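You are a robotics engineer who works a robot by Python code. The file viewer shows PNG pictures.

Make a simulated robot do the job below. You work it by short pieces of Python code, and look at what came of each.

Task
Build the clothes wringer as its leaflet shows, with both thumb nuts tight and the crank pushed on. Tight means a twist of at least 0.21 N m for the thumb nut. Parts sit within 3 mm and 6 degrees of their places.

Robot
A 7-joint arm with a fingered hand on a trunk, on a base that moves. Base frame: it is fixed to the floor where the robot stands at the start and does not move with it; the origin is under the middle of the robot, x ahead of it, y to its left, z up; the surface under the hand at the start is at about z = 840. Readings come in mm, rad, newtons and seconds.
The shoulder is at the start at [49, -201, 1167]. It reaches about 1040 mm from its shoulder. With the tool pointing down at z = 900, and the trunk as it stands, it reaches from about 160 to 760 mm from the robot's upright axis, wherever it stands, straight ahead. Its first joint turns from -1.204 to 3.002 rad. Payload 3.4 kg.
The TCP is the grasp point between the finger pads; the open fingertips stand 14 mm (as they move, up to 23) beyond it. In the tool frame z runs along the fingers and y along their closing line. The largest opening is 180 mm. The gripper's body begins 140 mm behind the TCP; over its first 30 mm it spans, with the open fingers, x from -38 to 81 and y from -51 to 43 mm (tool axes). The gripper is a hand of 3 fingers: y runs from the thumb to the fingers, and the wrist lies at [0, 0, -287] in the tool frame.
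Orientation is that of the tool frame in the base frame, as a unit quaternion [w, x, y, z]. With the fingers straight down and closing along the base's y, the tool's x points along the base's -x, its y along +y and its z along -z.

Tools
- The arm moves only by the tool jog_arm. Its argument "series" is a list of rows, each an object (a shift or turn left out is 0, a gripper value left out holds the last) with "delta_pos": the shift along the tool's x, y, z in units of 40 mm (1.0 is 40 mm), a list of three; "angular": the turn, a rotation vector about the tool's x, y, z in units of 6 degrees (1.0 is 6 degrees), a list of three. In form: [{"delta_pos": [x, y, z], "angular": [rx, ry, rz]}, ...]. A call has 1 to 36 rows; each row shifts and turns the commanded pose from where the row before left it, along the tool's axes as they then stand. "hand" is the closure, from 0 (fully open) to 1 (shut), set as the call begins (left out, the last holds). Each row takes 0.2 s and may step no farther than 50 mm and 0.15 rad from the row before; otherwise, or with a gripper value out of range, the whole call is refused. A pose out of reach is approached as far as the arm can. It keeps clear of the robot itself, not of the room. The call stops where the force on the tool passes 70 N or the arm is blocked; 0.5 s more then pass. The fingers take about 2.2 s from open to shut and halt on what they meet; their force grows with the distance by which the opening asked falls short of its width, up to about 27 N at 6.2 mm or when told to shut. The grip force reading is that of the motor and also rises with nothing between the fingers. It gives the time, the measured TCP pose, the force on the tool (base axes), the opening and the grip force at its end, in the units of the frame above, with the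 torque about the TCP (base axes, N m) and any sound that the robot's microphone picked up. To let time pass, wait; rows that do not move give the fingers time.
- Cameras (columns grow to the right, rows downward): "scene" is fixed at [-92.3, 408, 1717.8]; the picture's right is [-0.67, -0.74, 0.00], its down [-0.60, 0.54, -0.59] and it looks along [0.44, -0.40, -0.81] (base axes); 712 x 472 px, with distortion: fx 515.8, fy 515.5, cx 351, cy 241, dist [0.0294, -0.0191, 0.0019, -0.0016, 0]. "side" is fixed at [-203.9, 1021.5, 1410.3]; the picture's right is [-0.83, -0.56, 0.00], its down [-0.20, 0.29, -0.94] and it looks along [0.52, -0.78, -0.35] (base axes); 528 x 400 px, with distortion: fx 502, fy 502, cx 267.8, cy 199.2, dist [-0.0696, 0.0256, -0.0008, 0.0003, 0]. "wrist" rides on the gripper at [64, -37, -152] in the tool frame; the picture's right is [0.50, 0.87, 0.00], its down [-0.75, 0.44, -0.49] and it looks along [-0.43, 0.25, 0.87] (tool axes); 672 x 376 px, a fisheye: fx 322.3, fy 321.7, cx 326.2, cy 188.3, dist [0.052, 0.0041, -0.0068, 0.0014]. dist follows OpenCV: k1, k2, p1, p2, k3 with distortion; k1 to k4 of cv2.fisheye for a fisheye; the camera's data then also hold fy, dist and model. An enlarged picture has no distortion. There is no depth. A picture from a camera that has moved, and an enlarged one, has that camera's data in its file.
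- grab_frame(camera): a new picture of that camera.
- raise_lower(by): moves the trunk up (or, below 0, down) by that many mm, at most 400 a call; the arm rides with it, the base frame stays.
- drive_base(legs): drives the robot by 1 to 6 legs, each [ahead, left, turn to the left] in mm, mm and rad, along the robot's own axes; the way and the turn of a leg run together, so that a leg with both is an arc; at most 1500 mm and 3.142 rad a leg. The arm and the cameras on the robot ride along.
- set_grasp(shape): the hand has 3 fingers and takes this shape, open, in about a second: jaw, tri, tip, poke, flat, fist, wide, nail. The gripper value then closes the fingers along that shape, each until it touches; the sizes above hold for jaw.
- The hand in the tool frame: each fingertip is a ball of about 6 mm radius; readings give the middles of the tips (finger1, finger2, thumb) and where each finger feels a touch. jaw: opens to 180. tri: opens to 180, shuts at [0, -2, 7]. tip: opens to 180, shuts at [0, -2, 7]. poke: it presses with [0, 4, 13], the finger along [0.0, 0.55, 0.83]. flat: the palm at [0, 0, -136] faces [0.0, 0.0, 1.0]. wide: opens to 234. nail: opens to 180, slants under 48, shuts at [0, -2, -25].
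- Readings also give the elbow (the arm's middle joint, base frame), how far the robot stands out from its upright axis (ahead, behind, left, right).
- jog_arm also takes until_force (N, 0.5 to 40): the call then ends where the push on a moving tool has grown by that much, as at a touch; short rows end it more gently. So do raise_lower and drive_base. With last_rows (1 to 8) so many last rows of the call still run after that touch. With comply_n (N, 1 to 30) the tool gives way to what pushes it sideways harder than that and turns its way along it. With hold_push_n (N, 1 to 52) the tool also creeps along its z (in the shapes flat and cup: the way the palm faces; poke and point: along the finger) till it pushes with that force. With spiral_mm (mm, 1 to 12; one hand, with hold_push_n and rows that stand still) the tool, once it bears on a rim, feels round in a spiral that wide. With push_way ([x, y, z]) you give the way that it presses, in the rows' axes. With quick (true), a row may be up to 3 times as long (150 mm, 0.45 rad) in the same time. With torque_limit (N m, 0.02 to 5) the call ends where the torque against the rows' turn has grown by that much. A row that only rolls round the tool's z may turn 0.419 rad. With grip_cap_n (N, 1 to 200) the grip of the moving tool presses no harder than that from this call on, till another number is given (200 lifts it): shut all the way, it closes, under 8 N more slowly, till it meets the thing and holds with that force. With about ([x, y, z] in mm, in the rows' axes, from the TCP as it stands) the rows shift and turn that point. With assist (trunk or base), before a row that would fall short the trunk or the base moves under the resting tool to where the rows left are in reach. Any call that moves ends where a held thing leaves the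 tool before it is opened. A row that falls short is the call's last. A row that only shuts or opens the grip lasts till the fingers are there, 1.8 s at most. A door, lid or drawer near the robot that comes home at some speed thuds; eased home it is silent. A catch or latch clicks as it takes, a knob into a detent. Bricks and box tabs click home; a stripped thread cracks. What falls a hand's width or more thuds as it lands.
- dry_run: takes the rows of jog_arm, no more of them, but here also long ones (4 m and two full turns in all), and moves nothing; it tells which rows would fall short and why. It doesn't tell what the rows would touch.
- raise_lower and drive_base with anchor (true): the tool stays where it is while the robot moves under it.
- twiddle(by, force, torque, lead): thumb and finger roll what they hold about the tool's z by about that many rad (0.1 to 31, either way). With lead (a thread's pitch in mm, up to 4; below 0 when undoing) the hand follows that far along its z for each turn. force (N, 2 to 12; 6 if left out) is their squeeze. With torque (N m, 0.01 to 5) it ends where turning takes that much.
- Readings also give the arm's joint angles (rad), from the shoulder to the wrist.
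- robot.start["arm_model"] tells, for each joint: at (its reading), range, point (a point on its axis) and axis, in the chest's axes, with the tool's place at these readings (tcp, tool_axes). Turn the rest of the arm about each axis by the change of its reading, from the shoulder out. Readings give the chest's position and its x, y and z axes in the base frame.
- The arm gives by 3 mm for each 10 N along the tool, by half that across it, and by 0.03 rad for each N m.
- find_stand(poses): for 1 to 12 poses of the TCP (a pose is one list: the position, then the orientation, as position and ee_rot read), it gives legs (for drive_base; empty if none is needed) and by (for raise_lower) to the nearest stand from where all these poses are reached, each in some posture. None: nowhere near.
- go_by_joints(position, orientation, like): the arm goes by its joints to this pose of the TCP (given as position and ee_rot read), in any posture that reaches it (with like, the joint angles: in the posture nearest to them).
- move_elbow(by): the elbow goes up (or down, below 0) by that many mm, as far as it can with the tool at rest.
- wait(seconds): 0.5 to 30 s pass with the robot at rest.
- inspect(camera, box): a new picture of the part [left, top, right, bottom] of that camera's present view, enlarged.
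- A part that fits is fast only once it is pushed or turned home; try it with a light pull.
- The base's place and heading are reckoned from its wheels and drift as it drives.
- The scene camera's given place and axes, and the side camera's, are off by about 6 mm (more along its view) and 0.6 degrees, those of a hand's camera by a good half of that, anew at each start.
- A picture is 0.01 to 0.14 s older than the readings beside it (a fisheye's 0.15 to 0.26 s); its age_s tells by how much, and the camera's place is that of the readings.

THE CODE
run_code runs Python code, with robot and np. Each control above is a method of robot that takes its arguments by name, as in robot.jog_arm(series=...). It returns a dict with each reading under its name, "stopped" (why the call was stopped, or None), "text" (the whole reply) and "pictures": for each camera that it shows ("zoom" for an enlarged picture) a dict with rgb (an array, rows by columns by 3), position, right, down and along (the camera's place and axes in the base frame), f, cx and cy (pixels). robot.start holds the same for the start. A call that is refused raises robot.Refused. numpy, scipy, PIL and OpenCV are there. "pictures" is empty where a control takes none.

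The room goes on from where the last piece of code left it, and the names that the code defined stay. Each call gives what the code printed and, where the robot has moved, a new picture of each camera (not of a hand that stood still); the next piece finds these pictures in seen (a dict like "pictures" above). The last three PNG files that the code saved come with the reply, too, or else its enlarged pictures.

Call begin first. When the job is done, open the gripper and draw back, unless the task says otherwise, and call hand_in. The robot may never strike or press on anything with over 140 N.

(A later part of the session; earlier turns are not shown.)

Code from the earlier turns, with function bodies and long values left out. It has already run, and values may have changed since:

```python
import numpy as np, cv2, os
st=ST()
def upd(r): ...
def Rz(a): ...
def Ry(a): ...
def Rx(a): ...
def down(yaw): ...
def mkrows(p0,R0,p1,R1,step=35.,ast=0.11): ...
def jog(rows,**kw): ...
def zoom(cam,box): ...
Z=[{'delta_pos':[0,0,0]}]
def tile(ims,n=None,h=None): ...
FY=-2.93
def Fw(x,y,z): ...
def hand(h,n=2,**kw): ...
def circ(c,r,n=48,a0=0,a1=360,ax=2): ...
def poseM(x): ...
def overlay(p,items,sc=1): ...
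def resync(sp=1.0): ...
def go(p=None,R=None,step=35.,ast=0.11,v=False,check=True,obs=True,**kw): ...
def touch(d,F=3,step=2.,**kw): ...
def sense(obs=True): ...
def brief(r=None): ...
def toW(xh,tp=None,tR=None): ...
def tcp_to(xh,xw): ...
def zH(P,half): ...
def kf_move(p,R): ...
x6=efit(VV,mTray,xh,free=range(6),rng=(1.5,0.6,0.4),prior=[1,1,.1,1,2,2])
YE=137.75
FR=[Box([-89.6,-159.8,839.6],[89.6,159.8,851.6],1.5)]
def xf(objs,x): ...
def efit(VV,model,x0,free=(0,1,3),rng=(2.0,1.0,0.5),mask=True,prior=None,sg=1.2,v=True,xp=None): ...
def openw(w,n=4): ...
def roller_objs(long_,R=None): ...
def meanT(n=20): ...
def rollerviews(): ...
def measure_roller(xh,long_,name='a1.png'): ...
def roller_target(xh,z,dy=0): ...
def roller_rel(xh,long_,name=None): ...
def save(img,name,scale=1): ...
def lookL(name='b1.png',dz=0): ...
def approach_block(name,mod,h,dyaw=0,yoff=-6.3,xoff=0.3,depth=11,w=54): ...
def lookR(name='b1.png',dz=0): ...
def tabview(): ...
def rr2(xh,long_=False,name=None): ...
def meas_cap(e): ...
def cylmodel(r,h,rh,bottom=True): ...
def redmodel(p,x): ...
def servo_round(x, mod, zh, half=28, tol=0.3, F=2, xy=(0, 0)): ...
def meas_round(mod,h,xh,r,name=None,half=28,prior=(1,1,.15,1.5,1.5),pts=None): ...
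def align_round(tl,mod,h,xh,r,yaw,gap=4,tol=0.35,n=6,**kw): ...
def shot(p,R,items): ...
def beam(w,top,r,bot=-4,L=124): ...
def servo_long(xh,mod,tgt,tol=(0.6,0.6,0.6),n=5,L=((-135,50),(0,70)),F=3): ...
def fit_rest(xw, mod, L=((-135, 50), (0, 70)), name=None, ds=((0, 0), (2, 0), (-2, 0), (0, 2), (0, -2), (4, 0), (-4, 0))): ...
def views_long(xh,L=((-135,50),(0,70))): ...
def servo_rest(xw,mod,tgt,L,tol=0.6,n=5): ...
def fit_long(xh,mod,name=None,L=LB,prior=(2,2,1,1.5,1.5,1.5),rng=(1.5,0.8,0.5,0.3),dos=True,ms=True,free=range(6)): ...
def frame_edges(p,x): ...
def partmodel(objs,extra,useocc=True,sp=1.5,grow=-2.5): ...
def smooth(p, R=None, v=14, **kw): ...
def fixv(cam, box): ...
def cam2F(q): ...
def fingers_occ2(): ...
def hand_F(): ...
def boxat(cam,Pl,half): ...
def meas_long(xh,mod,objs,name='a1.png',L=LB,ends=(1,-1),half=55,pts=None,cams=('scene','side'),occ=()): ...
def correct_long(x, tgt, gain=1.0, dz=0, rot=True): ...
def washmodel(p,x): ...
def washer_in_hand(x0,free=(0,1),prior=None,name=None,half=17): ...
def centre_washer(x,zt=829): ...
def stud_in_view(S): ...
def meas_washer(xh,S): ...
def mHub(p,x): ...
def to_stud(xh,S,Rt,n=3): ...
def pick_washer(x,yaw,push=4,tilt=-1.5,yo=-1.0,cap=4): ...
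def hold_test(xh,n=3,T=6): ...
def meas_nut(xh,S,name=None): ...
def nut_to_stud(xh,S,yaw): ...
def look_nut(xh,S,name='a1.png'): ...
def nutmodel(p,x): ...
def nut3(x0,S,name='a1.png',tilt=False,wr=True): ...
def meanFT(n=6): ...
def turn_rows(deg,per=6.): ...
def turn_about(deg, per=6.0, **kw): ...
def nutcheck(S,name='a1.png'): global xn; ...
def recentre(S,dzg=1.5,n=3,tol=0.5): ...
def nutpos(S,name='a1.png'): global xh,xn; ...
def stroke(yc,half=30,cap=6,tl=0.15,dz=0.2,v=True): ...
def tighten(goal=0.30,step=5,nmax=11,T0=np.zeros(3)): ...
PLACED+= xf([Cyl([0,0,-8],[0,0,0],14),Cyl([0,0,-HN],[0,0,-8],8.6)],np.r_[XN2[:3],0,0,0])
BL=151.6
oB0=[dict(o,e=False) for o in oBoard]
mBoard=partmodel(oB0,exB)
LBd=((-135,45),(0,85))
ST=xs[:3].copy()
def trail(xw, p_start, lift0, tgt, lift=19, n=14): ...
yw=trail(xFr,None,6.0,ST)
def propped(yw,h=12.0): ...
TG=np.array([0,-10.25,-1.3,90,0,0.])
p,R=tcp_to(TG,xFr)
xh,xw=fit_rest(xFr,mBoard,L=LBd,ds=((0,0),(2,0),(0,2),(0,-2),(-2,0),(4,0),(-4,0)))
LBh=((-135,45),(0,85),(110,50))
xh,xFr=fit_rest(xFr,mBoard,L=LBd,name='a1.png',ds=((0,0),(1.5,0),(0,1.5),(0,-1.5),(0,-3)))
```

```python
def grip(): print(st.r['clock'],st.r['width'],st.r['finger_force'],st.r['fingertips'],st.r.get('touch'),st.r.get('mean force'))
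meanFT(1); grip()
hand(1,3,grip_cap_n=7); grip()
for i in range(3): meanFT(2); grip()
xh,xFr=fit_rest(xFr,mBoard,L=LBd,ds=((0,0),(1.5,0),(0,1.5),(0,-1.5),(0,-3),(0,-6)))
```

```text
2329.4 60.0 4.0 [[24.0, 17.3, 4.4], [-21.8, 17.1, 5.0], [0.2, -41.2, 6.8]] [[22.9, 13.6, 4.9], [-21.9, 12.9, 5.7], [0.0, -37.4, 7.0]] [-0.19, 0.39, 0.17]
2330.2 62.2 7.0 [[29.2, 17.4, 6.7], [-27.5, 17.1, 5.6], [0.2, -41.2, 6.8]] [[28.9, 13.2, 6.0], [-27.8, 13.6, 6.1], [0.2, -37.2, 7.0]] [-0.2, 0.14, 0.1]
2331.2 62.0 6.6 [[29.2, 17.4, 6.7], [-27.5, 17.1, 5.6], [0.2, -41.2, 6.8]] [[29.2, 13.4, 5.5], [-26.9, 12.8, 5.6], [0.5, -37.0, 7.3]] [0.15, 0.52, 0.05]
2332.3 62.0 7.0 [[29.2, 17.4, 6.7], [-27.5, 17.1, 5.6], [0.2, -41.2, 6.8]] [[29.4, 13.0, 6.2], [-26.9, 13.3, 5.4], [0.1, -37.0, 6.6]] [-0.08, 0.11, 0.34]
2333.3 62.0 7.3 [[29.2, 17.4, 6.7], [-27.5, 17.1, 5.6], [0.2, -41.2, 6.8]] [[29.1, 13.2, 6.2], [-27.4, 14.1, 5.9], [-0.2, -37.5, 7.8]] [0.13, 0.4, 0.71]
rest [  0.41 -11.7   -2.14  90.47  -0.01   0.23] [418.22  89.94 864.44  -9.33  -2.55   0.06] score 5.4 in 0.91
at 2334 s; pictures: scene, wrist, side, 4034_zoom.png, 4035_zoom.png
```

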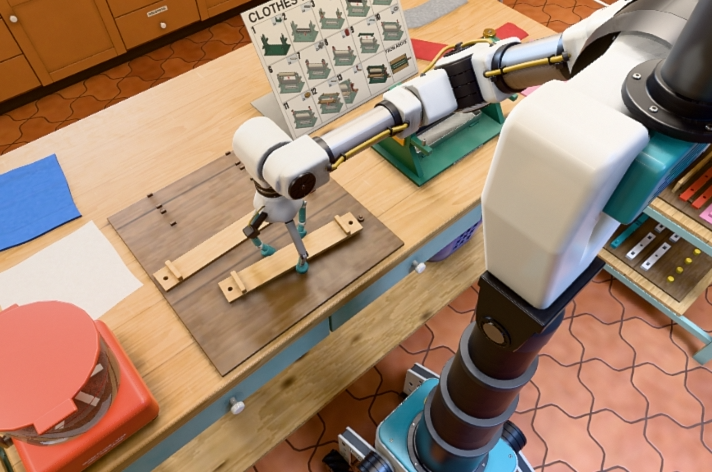

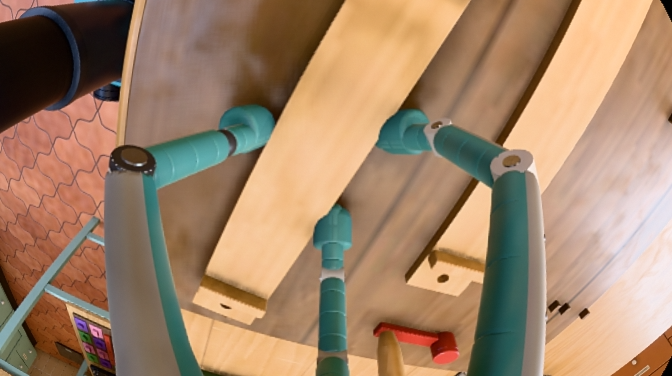

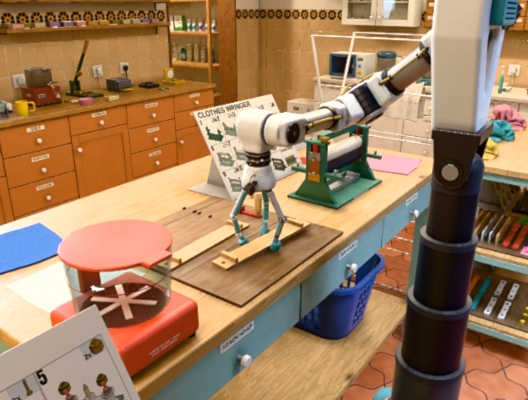

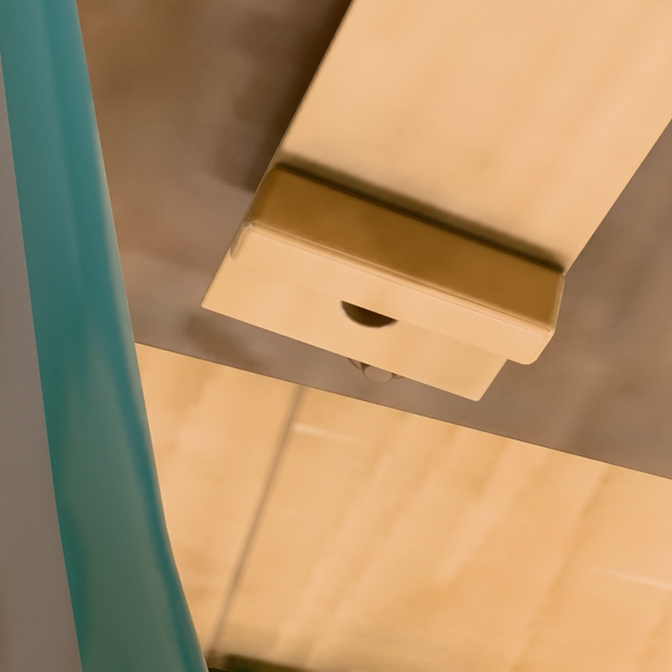

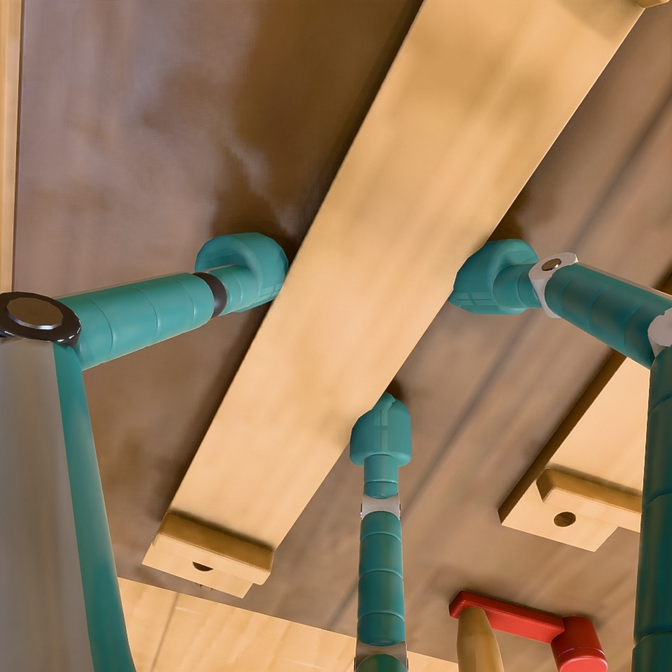

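```python
xh0=xh.copy()
smooth(st.cp+[0,0,8],v=1.5); F,T=meanFT(2); print(F,T); grip()
x1=fit_long(xh,mBoard,L=LBh,ms=False,prior=(1,1,.5,1,1,1))
for i in range(2):
    upd(robot.wait(seconds=10)); grip(); x1=fit_long(x1,mBoard,L=LBh,ms=False,prior=(1,1,.5,1,1,1))
save(tile([overlay(q,[(mBoard,x1)]) for q in st.VL[:2]]+[zoom('side',[205,205,315,285])['rgb']],3,620),'a1.png')
```

```text
[ 0.05 -0.14 -1.16] [-0.02 -0.04  0.01]
2336.7 62.0 6.6 [[29.2, 17.4, 6.7], [-27.5, 17.1, 5.6], [0.2, -41.2, 6.8]] [[28.6, 12.6, 5.5], [-27.3, 12.1, 5.7], [0.4, -36.9, 7.2]] [0.17, -0.27, -1.39]
fit [  0.29 -11.84  -1.56  90.25   0.3   -0.32] score 4.04 in 0.98
2347.2 62.0 6.5 [[29.2, 17.4, 6.7], [-27.5, 17.1, 5.6], [0.2, -41.2, 6.8]] [[28.8, 13.1, 5.8], [-27.0, 13.1, 5.9], [0.0, -37.0, 7.0]] [-0.03, -0.01, -0.98]
fit [  0.   -11.9   -1.33  90.25   0.32  -0.3 ] score 4.04 in 0.97
2357.8 62.0 6.8 [[29.2, 17.4, 6.7], [-27.5, 17.1, 5.6], [0.2, -41.2, 6.8]] [[28.9, 13.5, 5.8], [-27.6, 13.0, 6.1], [0.3, -37.4, 7.3]] [0.12, 0.08, -1.02]
fit [ -0.22 -11.92  -1.2   90.24   0.31  -0.18] score 4.05 in 0.97
at 2358 s; pictures: scene, wrist, side, a1.png
```

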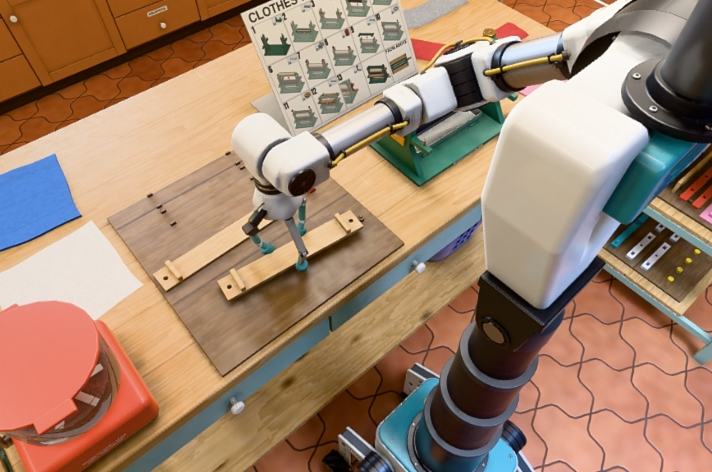

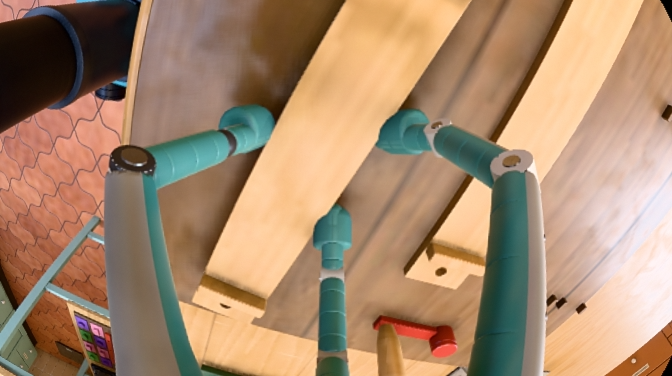

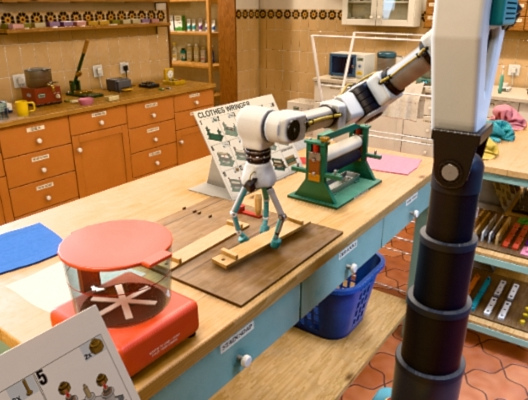

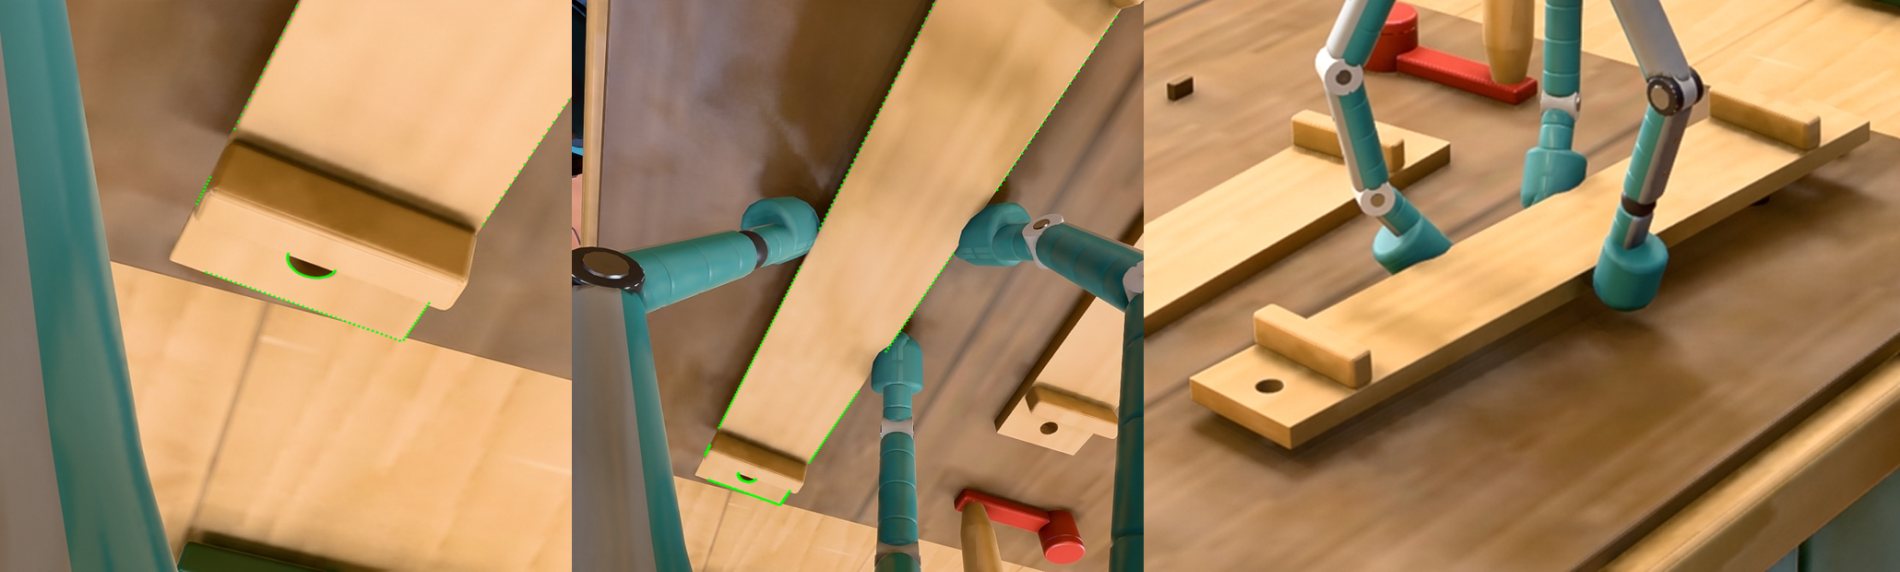

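```python
xh=np.array([0.35,-11.85,-1.8,90.25,0.3,-0.3]); st.load=np.array([0,0,-1.1]); BT=9.0
def board_pose(side,dX=0,zb=975,roll=12,Y=0):
    # frame coordinates of the top centre, with the holes' lower mouths over the pins (+dX outward) at height zb
    ry=side*roll; b=Ry(ry)@[0,0,-BT]
    return np.array([side*(66+dX)-b[0],Y,zb-b[2],0,0,ry])
def F2W(x): return np.r_[Fw(*x[:3]),x[3]+FY,x[4:]]
def carry(xl,v=14):
    p,R=tcp_to(xh,F2W(xl)); smooth(p,R,v=v)
smooth(st.cp+[0,0,50],v=8)
carry(board_pose(-1,32,985,12,Y=450)); grip()
p,R=tcp_to(xh,F2W(board_pose(-1,32,985,12))); print(robot.dry_run(series=mkrows(st.cp,st.cR,p,R))['text'][:300])
carry(board_pose(-1,32,985,12,Y=330)); brief(); print(st.r['elbow'],st.r['joint angles'])
```

```text
2363.0 62.0 7.0 [[29.2, 17.4, 6.7], [-27.5, 17.1, 5.6], [0.2, -41.2, 6.8]] [[29.0, 12.7, 5.7], [-27.5, 12.6, 5.5], [-0.1, -37.5, 6.9]] None
every row is in reach
fingertips at the last pose, as now bent (base frame): [[394.0, -369.0, 996.0], [390.0, -425.0, 996.0], [335.0, -395.0, 983.0]]
t 2366.0 pos [391.0, -67.1, 998.3] cp [390.77 -67.42 998.2 ] yaw -92.8 z [0.202, -0.011, -0.979] F [-0.4, 0.0, -1.1] T [0.02, 0.0, 0.01] w 62.0 g 6.9 stop  {'touch': [[28.6, 12.4, 5.8], [-27.6, 12.7, 5.9], [0.4, -37.1, 6.6]]}
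[296.5, -427.0, 1260.5] [1.07, 0.7, -1.599, 2.447, 0.853, -1.684, 1.766]
at 2366 s; pictures: scene, wrist, side
```

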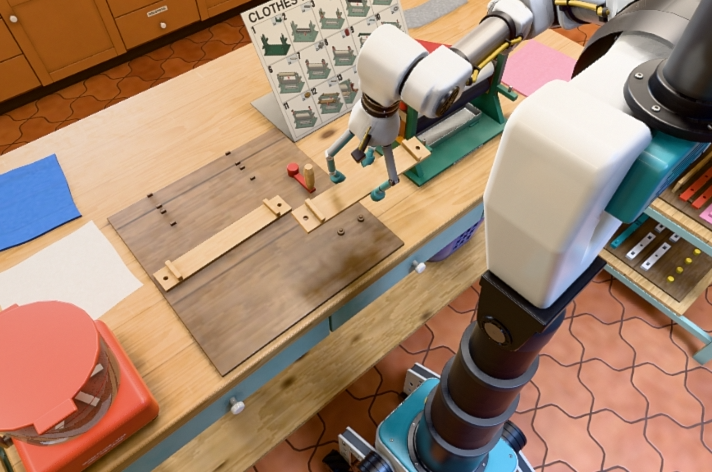

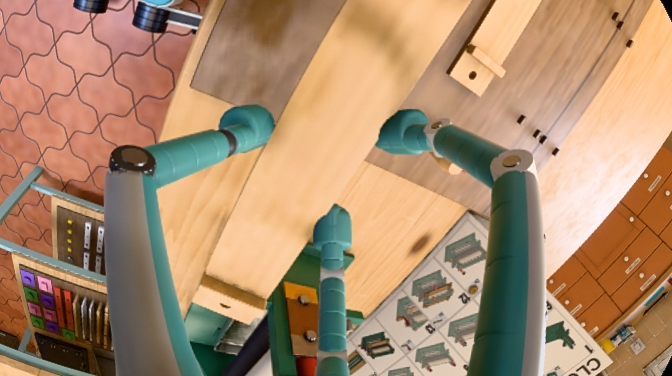

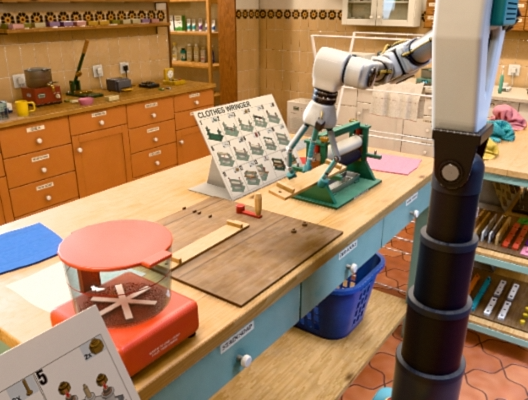

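```python
carry(board_pose(-1,32,985,12,Y=170),v=12); brief(); print(st.r['elbow'])
carry(board_pose(-1,32,985,12,Y=0),v=12); brief(); print(st.r['elbow'],st.r['joint angles'])
carry(board_pose(-1,10,975,12),v=5); grip()
xh=meas_long(xh,mBoard,oB0,name='a1.png',L=LBh,half=45,pts=[(Fw(0,-YE,1010),55),(Fw(0,-40,960),120),(Fw(-50,-YE,940),60)])
print('target',board_pose(-1,10,975,12))
```

```text
t 2371.0 pos [381.5, -229.0, 997.5] cp [ 381.55 -228.79  997.61] yaw -93.2 z [0.201, -0.018, -0.979] F [0.0, -0.4, -1.6] T [0.02, -0.01, -0.04] w 62.2 g 7.0 stop  {'touch': [[29.4, 12.6, 5.9], [-27.0, 13.0, 6.3], [0.8, -37.9, 6.8]]}
[79.3, -426.0, 1103.7]
t 2376.3 pos [372.5, -398.2, 999.1] cp [ 372.61 -398.13  998.89] yaw -93.2 z [0.201, -0.018, -0.979] F [0.3, -0.2, -0.7] T [0.02, -0.03, 0.01] w 62.2 g 7.2 stop  {'touch': [[29.1, 12.9, 6.5], [-27.3, 13.1, 6.0], [-0.4, -37.6, 7.3]]}
[-16.5, -518.8, 1191.8] [-0.312, 0.953, 0.112, 2.428, 0.852, -1.696, 0.667]
2378.3 62.2 6.8 [[29.2, 17.4, 6.7], [-27.5, 17.1, 5.6], [0.2, -41.2, 6.8]] [[28.9, 13.3, 5.9], [-26.8, 13.3, 6.6], [0.2, -36.0, 7.0]] None
fit [  0.23 -11.74  -1.68  90.23   0.42  -0.37] score 4.02 in 0.96
fit [ 0.76  1.03  0.37 -0.1   0.04  0.01] n 673 med 0.21 in 0.54
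fit [-76.44   2.39 984.33  -0.28   0.14 -11.89] n 672 med 0.06 in 0.85
fit [-76.62   2.55 984.46  -0.31   0.14 -11.77] n 1129 med 0.13 in 0.68
wrist [-77.6    1.28 984.11   0.04   0.39 -12.15] 
fixed [-76.44   2.39 984.33  -0.28   0.14 -11.89] 
joint [-76.62   2.55 984.46  -0.31   0.14 -11.77]
target [-77.87   0.   983.8    0.     0.   -12.  ]
at 2379 s; pictures: scene, wrist, side, a1.png
```

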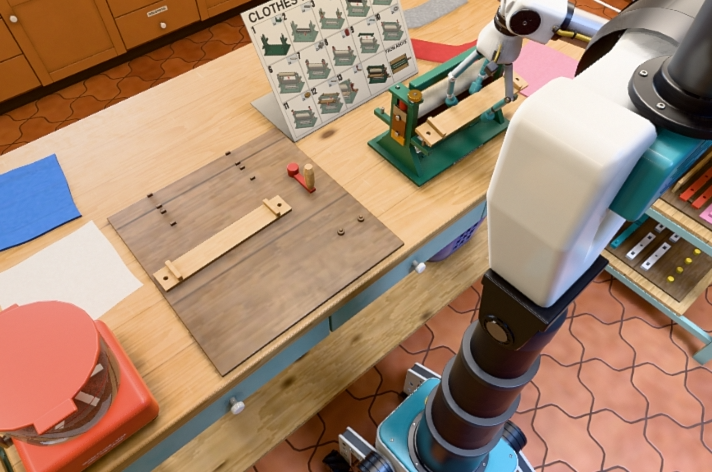

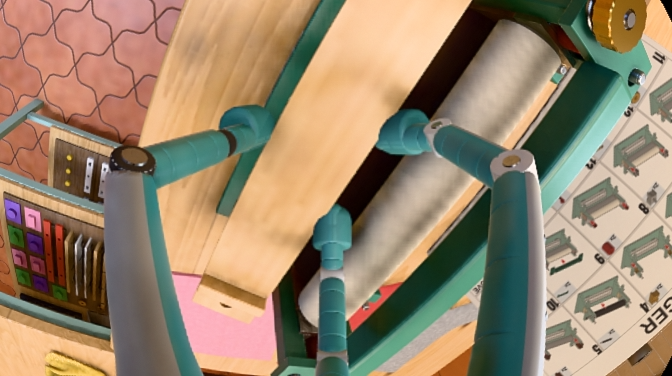

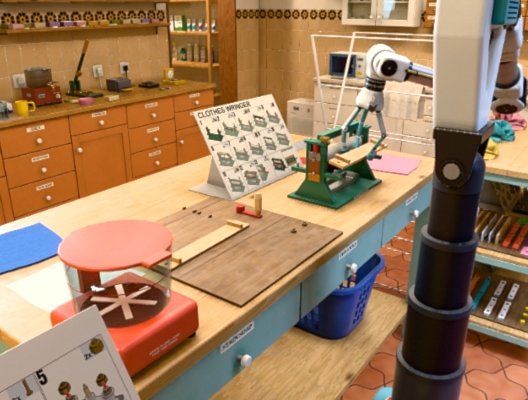

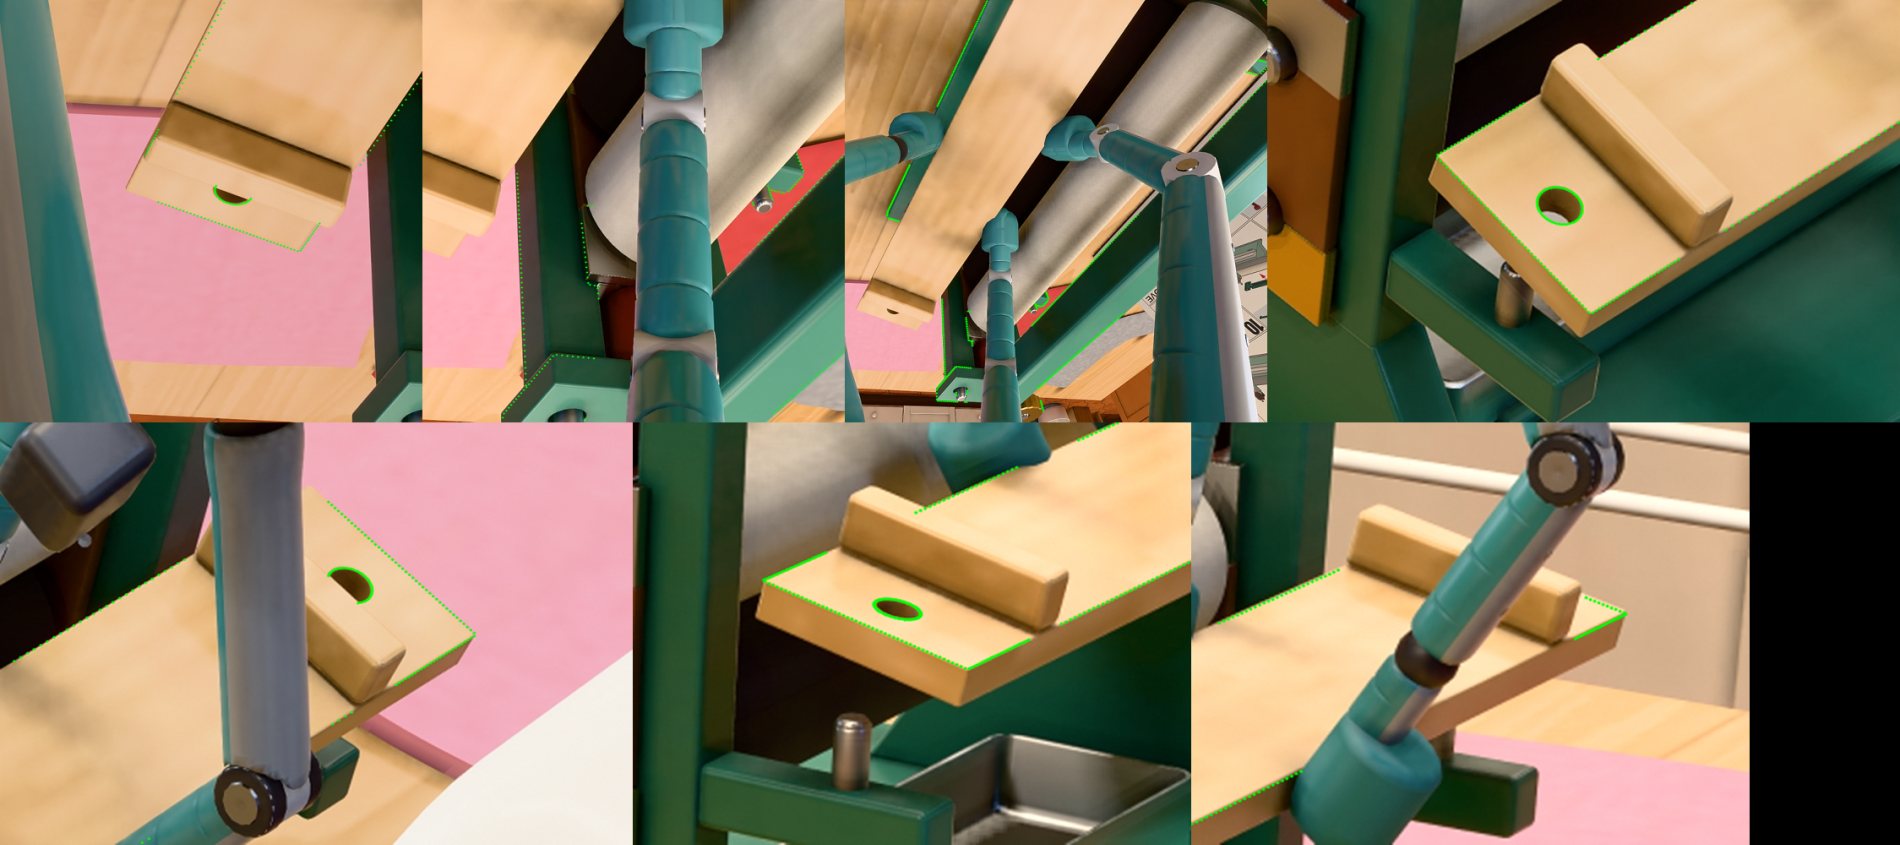

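```python
mPins=lambda side: np.vstack([circ([side*66,e*YE,958],2.5,20) for e in(1,-1)]+[circ([side*66,e*YE,943.3],3.75,30) for e in(1,-1)])
def mb(side,name='a1.png',cams=('scene','side')):
    global xh
    e=1 if side>0 else -1
    xh=meas_long(xh,mBoard,oB0,name=None,L=LBh,half=40,pts=[(Fw(0,e*YE,1010),55),(Fw(0,e*40,960),120),(Fw(side*50,e*YE,940),60)],cams=cams,occ=(FR+PLACED if side>0 else []))
    x=st.xfx; t,R=poseM(x); H=[t+R@[0,k*YE,-BT]-[side*66,k*YE,958] for k in(1,-1)]; print('mouths rel pin tops: L',H[0],'R',H[1])
    FV=[fixv(c,boxat(c,[side*66,k*YE,958],32)) for c in cams for k in(1,-1)]
    for q in FV: q['occ']=[]
    save(tile([overlay(q,[(mBoard,x),(mPins(side),np.zeros(6))]) for q in FV]+[fixv('side',boxat('side',[side*45,0,985],75))['rgb'],zH([0,20,0],70)['rgb']],3,600),name)
    return x,H
p,R=correct_long(st.xfx,board_pose(-1,0,964,12)); smooth(p,R,v=3); grip()
x,H=mb(-1)
```

```text
2380.6 62.2 7.3 [[29.2, 17.4, 6.7], [-27.5, 17.1, 5.6], [0.2, -41.2, 6.8]] [[29.1, 13.3, 6.3], [-26.5, 13.4, 6.1], [0.5, -36.8, 6.8]] None
fit [ -0.03 -11.83  -1.52  90.22   0.4   -0.47] score 4.14 in 0.99
fit [ 0.39  1.09  0.53 -0.13 -0.02  0.02] n 668 med 0.17 in 0.65
fit [-67.72  -0.28 973.39   0.22  -0.08 -12.13] n 638 med 0.07 in 0.94
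fit [-69.39   2.02 974.59   0.22  -0.2  -11.88] n 1052 med 0.10 in 0.69
wrist [-69.03  -1.07 973.23   0.47   0.09 -12.56] 
fixed [-67.72  -0.28 973.39   0.22  -0.08 -12.13] 
joint [-69.39   2.02 974.59   0.22  -0.2  -11.88]
mouths rel pin tops: L [-0.37 -0.28  6.39] R [ 0.7  -0.28  6.79]
at 2381 s; pictures: scene, wrist, side, a1.png
```

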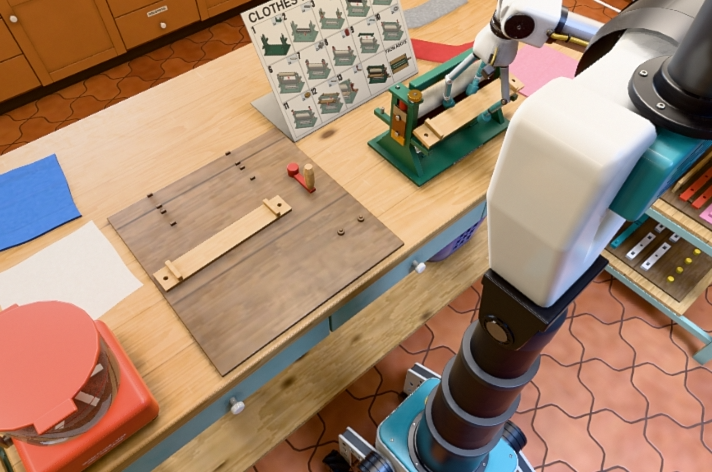

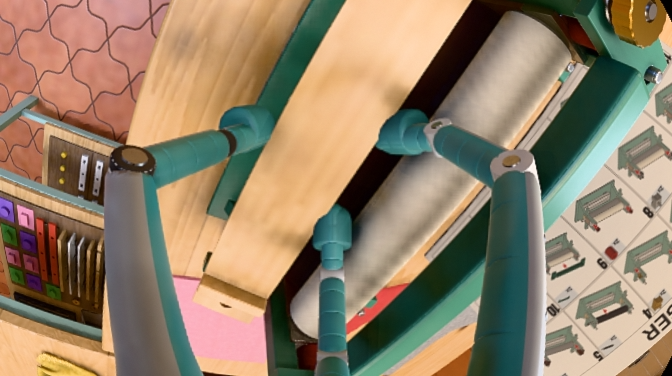

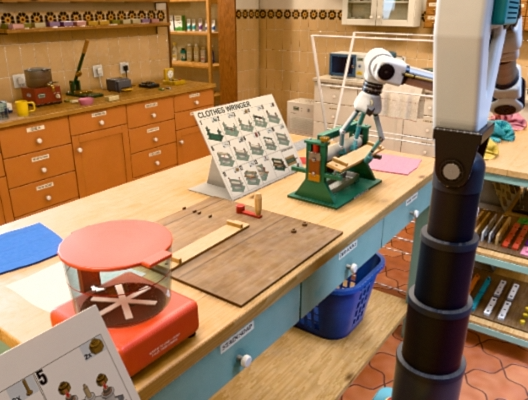

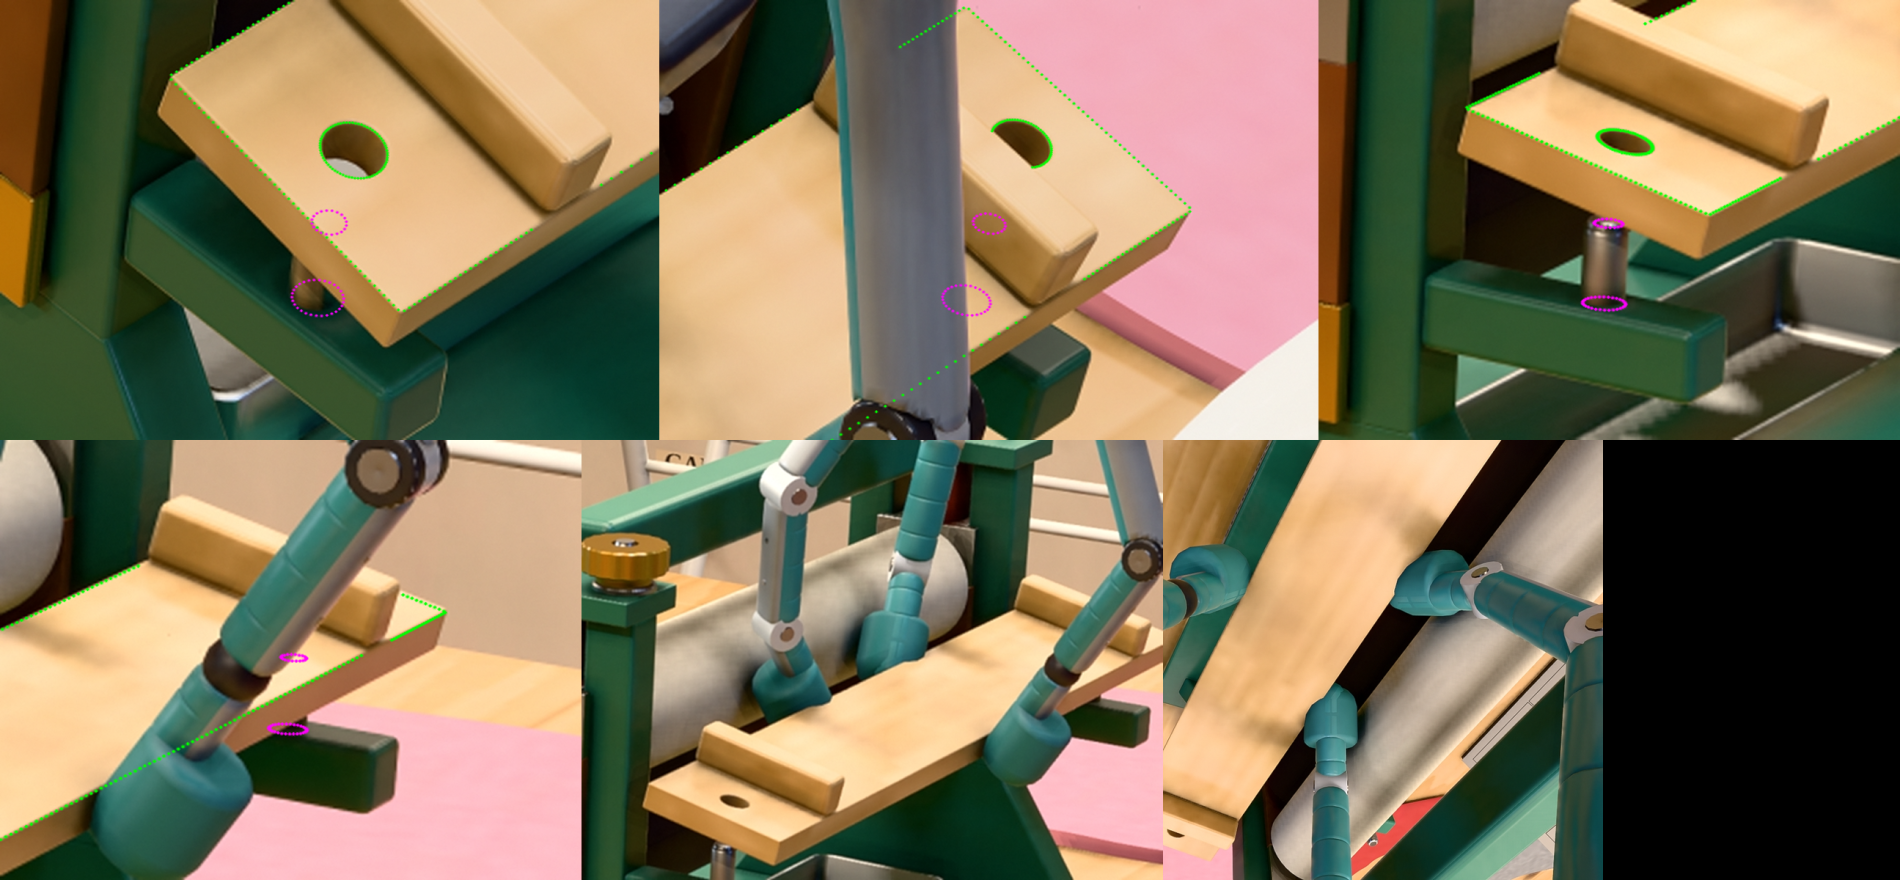

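```python
BT=8.3
tg=board_pose(-1,-0.3,961,12); p,R=correct_long(x,tg); smooth(p,R,v=1.5)
x,H=mb(-1)
if max(np.abs(H[0][:2]).max(),np.abs(H[1][:2]).max())<1.1:
    r=touch([0,0,-(H[0][2]+H[1][2])/2-5.0],2.2,0.8); brief(); print(meanFT(2)); grip()
    x,H=mb(-1)
```

```text
fit [ -0.19 -11.83  -1.47  90.22   0.39  -0.42] score 4.13 in 0.98
fit [ 0.63  0.82  0.51 -0.11 -0.03 -0.01] n 637 med 0.15 in 0.64
fit [-67.48   0.03 968.89  -0.15  -0.32 -11.87] n 646 med 0.07 in 0.91
fit [-69.     2.3  970.01  -0.09  -0.4  -11.56] n 1083 med 0.12 in 0.69
wrist [-68.67  -0.54 968.71   0.11  -0.12 -12.15] 
fixed [-67.48   0.03 968.89  -0.15  -0.32 -11.87] 
joint [-69.     2.3  970.01  -0.09  -0.4  -11.56]
mouths rel pin tops: L [ 0.58 -0.02  2.  ] R [-0.14 -0.01  3.55]
t 2385.3 pos [404.7, -402.1, 964.3] cp [ 404.25 -400.53  965.43] yaw -93.1 z [0.201, -0.018, -0.979] F [1.9, 0.2, -0.6] T [0.05, -0.04, 0.02] w 62.2 g 7.1 stop  {'touch': [[29.7, 13.0, 6.2], [-26.8, 12.7, 6.2], [0.3, -36.4, 6.5]]}
(array([ 1.6 ,  0.01, -0.01]), array([ 0.01, -0.01, -0.01]))
2386.3 62.2 6.5 [[27.9, 17.0, 6.8], [-27.5, 17.1, 5.6], [-0.2, -40.0, 7.8]] [[27.7, 13.3, 6.2], [-26.6, 12.7, 5.9], [0.5, -36.8, 6.6]] [1.66, 0.03, 0.31]
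fit [ -0.14 -11.41  -1.21  90.24   0.4   -0.37] score 4.13 in 0.92
fit [ 1.56  0.3   0.41 -0.13  0.04 -0.02] n 560 med 0.14 in 0.80
fit [-66.96  -0.2  960.81  -0.13  -0.39 -11.82] n 647 med 0.06 in 0.89
fit [-67.03  -0.11 960.8   -0.13  -0.37 -11.69] n 1124 med 0.15 in 0.65
wrist [-68.24  -0.23 961.03   0.19  -0.07 -12.07] 
fixed [-66.96  -0.2  960.81  -0.13  -0.39 -11.82] 
joint [-67.03  -0.11 960.8   -0.13  -0.37 -11.69]
mouths rel pin tops: L [ 1.05 -0.26 -6.25] R [ 0.43 -0.25 -4.38]
at 2387 s; pictures: scene, wrist, side, a1.png
```

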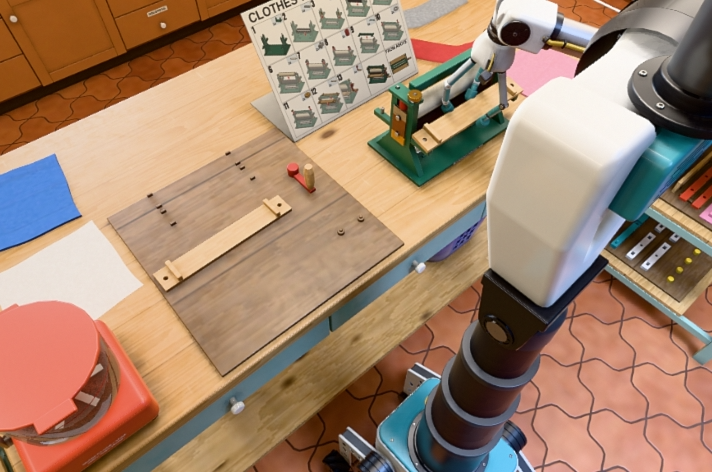

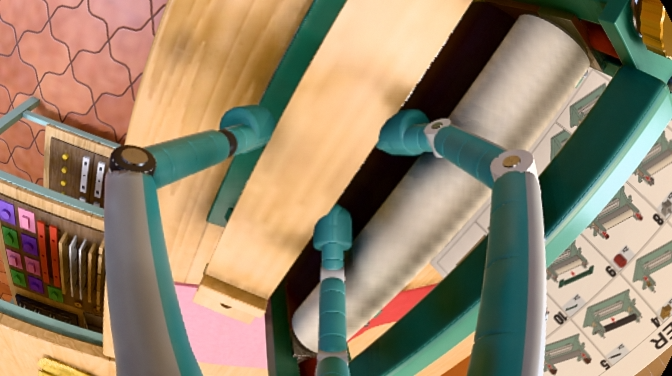

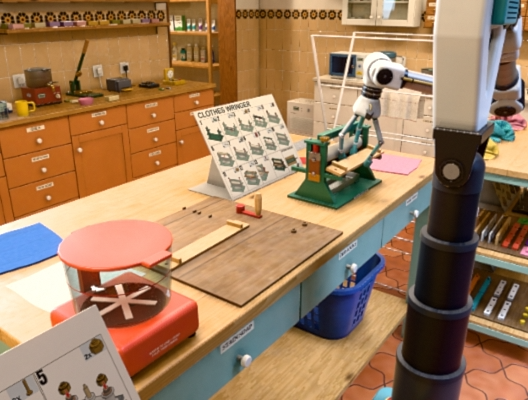

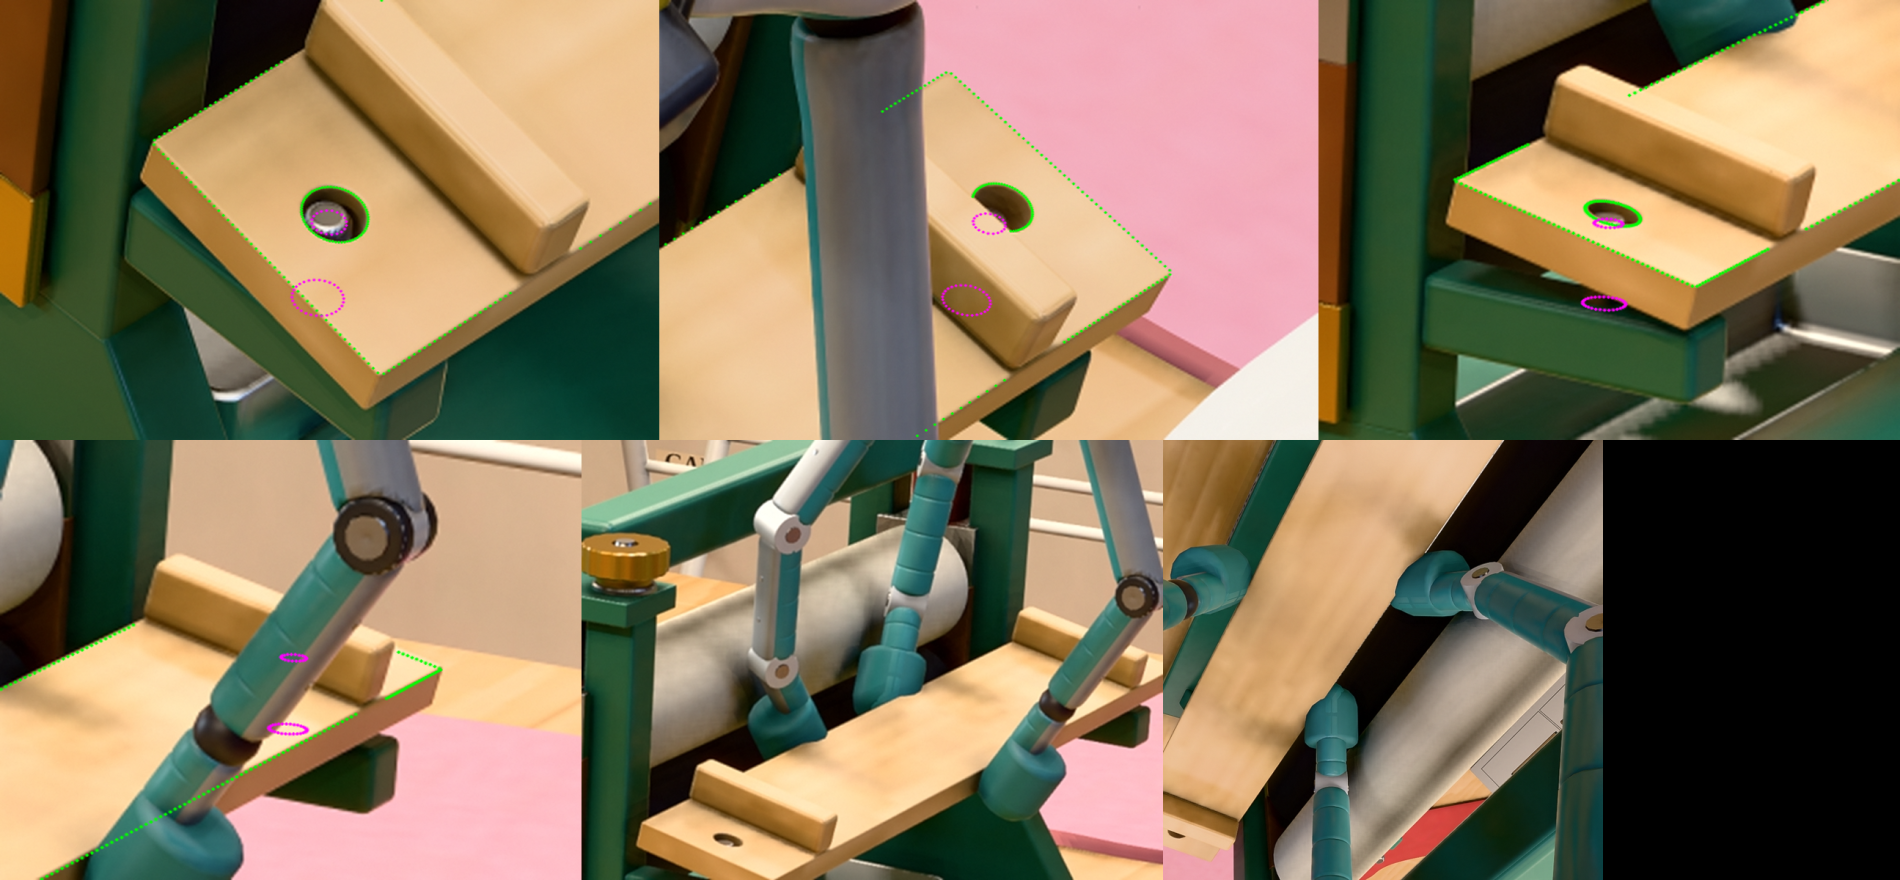

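```python
tg=board_pose(-1,-0.9,949.8,9); p,R=correct_long(x,tg)
r=jog(mkrows(st.cp,st.cR,p,R,step=0.8,ast=0.01),until_force=3)
if r['stopped']: resync()
else: kf_move(p,R)
brief(); print(meanFT(2)); grip()
openw(72,4); brief(); st.load=np.zeros(3); print(meanFT(1)); grip()
def seated(side,x0=None,name='a1.png',cams=('scene','side')):
    x0=np.array([side*66,0,951.6,0,0,0.]) if x0 is None else x0; FV=[]
    sense(False)
    for c in cams:
        for k in(1,-1):
            q=fixv(c,boxat(c,[side*66,k*130,950],38)); q['occ']=xf(fingers_occ2(),hand_F())+(FR+PLACED if side>0 else []); FV.append(q)
    x=efit(FV,mBoard,x0,free=range(6),rng=(2,1,0.6),mask=False,prior=[3,3,3,1,1,3])
    save(tile([overlay(q,[(mBoard,x)]) for q in FV],2,600),name); return x
xB1=seated(-1)
```

```text
t 2388.3 pos [406.2, -402.0, 961.6] cp [ 405.07 -400.02  962.08] yaw -93.0 z [0.158, -0.007, -0.987] F [2.5, -0.7, -0.5] T [0.0, -0.04, 0.03] w 62.0 g 6.6 stop  {'touch': [[27.8, 14.0, 5.9], [-27.3, 13.3, 5.7], [-0.3, -35.6, 7.1]]}
(array([ 2.59,  0.08, -0.15]), array([-0.01, -0.01,  0.03]))
2389.4 62.0 6.9 [[28.4, 17.3, 6.5], [-27.4, 18.1, 6.5], [-0.2, -40.0, 7.8]] [[28.2, 14.2, 6.6], [-26.9, 13.9, 5.5], [-0.1, -36.2, 7.2]] [2.32, 0.22, -0.06]
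t 2391.1 pos [403.7, -399.6, 961.5] cp [ 405.07 -400.02  962.08] yaw -93.0 z [0.158, -0.007, -0.987] F [1.08, -0.06, 0.01] T [0.01, 0.0, -0.01] w 72.2 g 0.1 stop  {}
(array([-0.14,  0.41, -0.23]), array([ 0.01,  0.01, -0.02]))
2391.6 72.0 0.1 [[35.8, 21.7, 7.9], [-36.5, 21.3, 7.9], [0.0, -43.0, 7.3]] None [-0.14, 0.41, -0.23]
fit [-65.89  -0.09 952.32  -0.02   0.03  -0.25] n 641 med 0.07 in 0.87
at 2392 s; pictures: scene, wrist, side, a1.png
```

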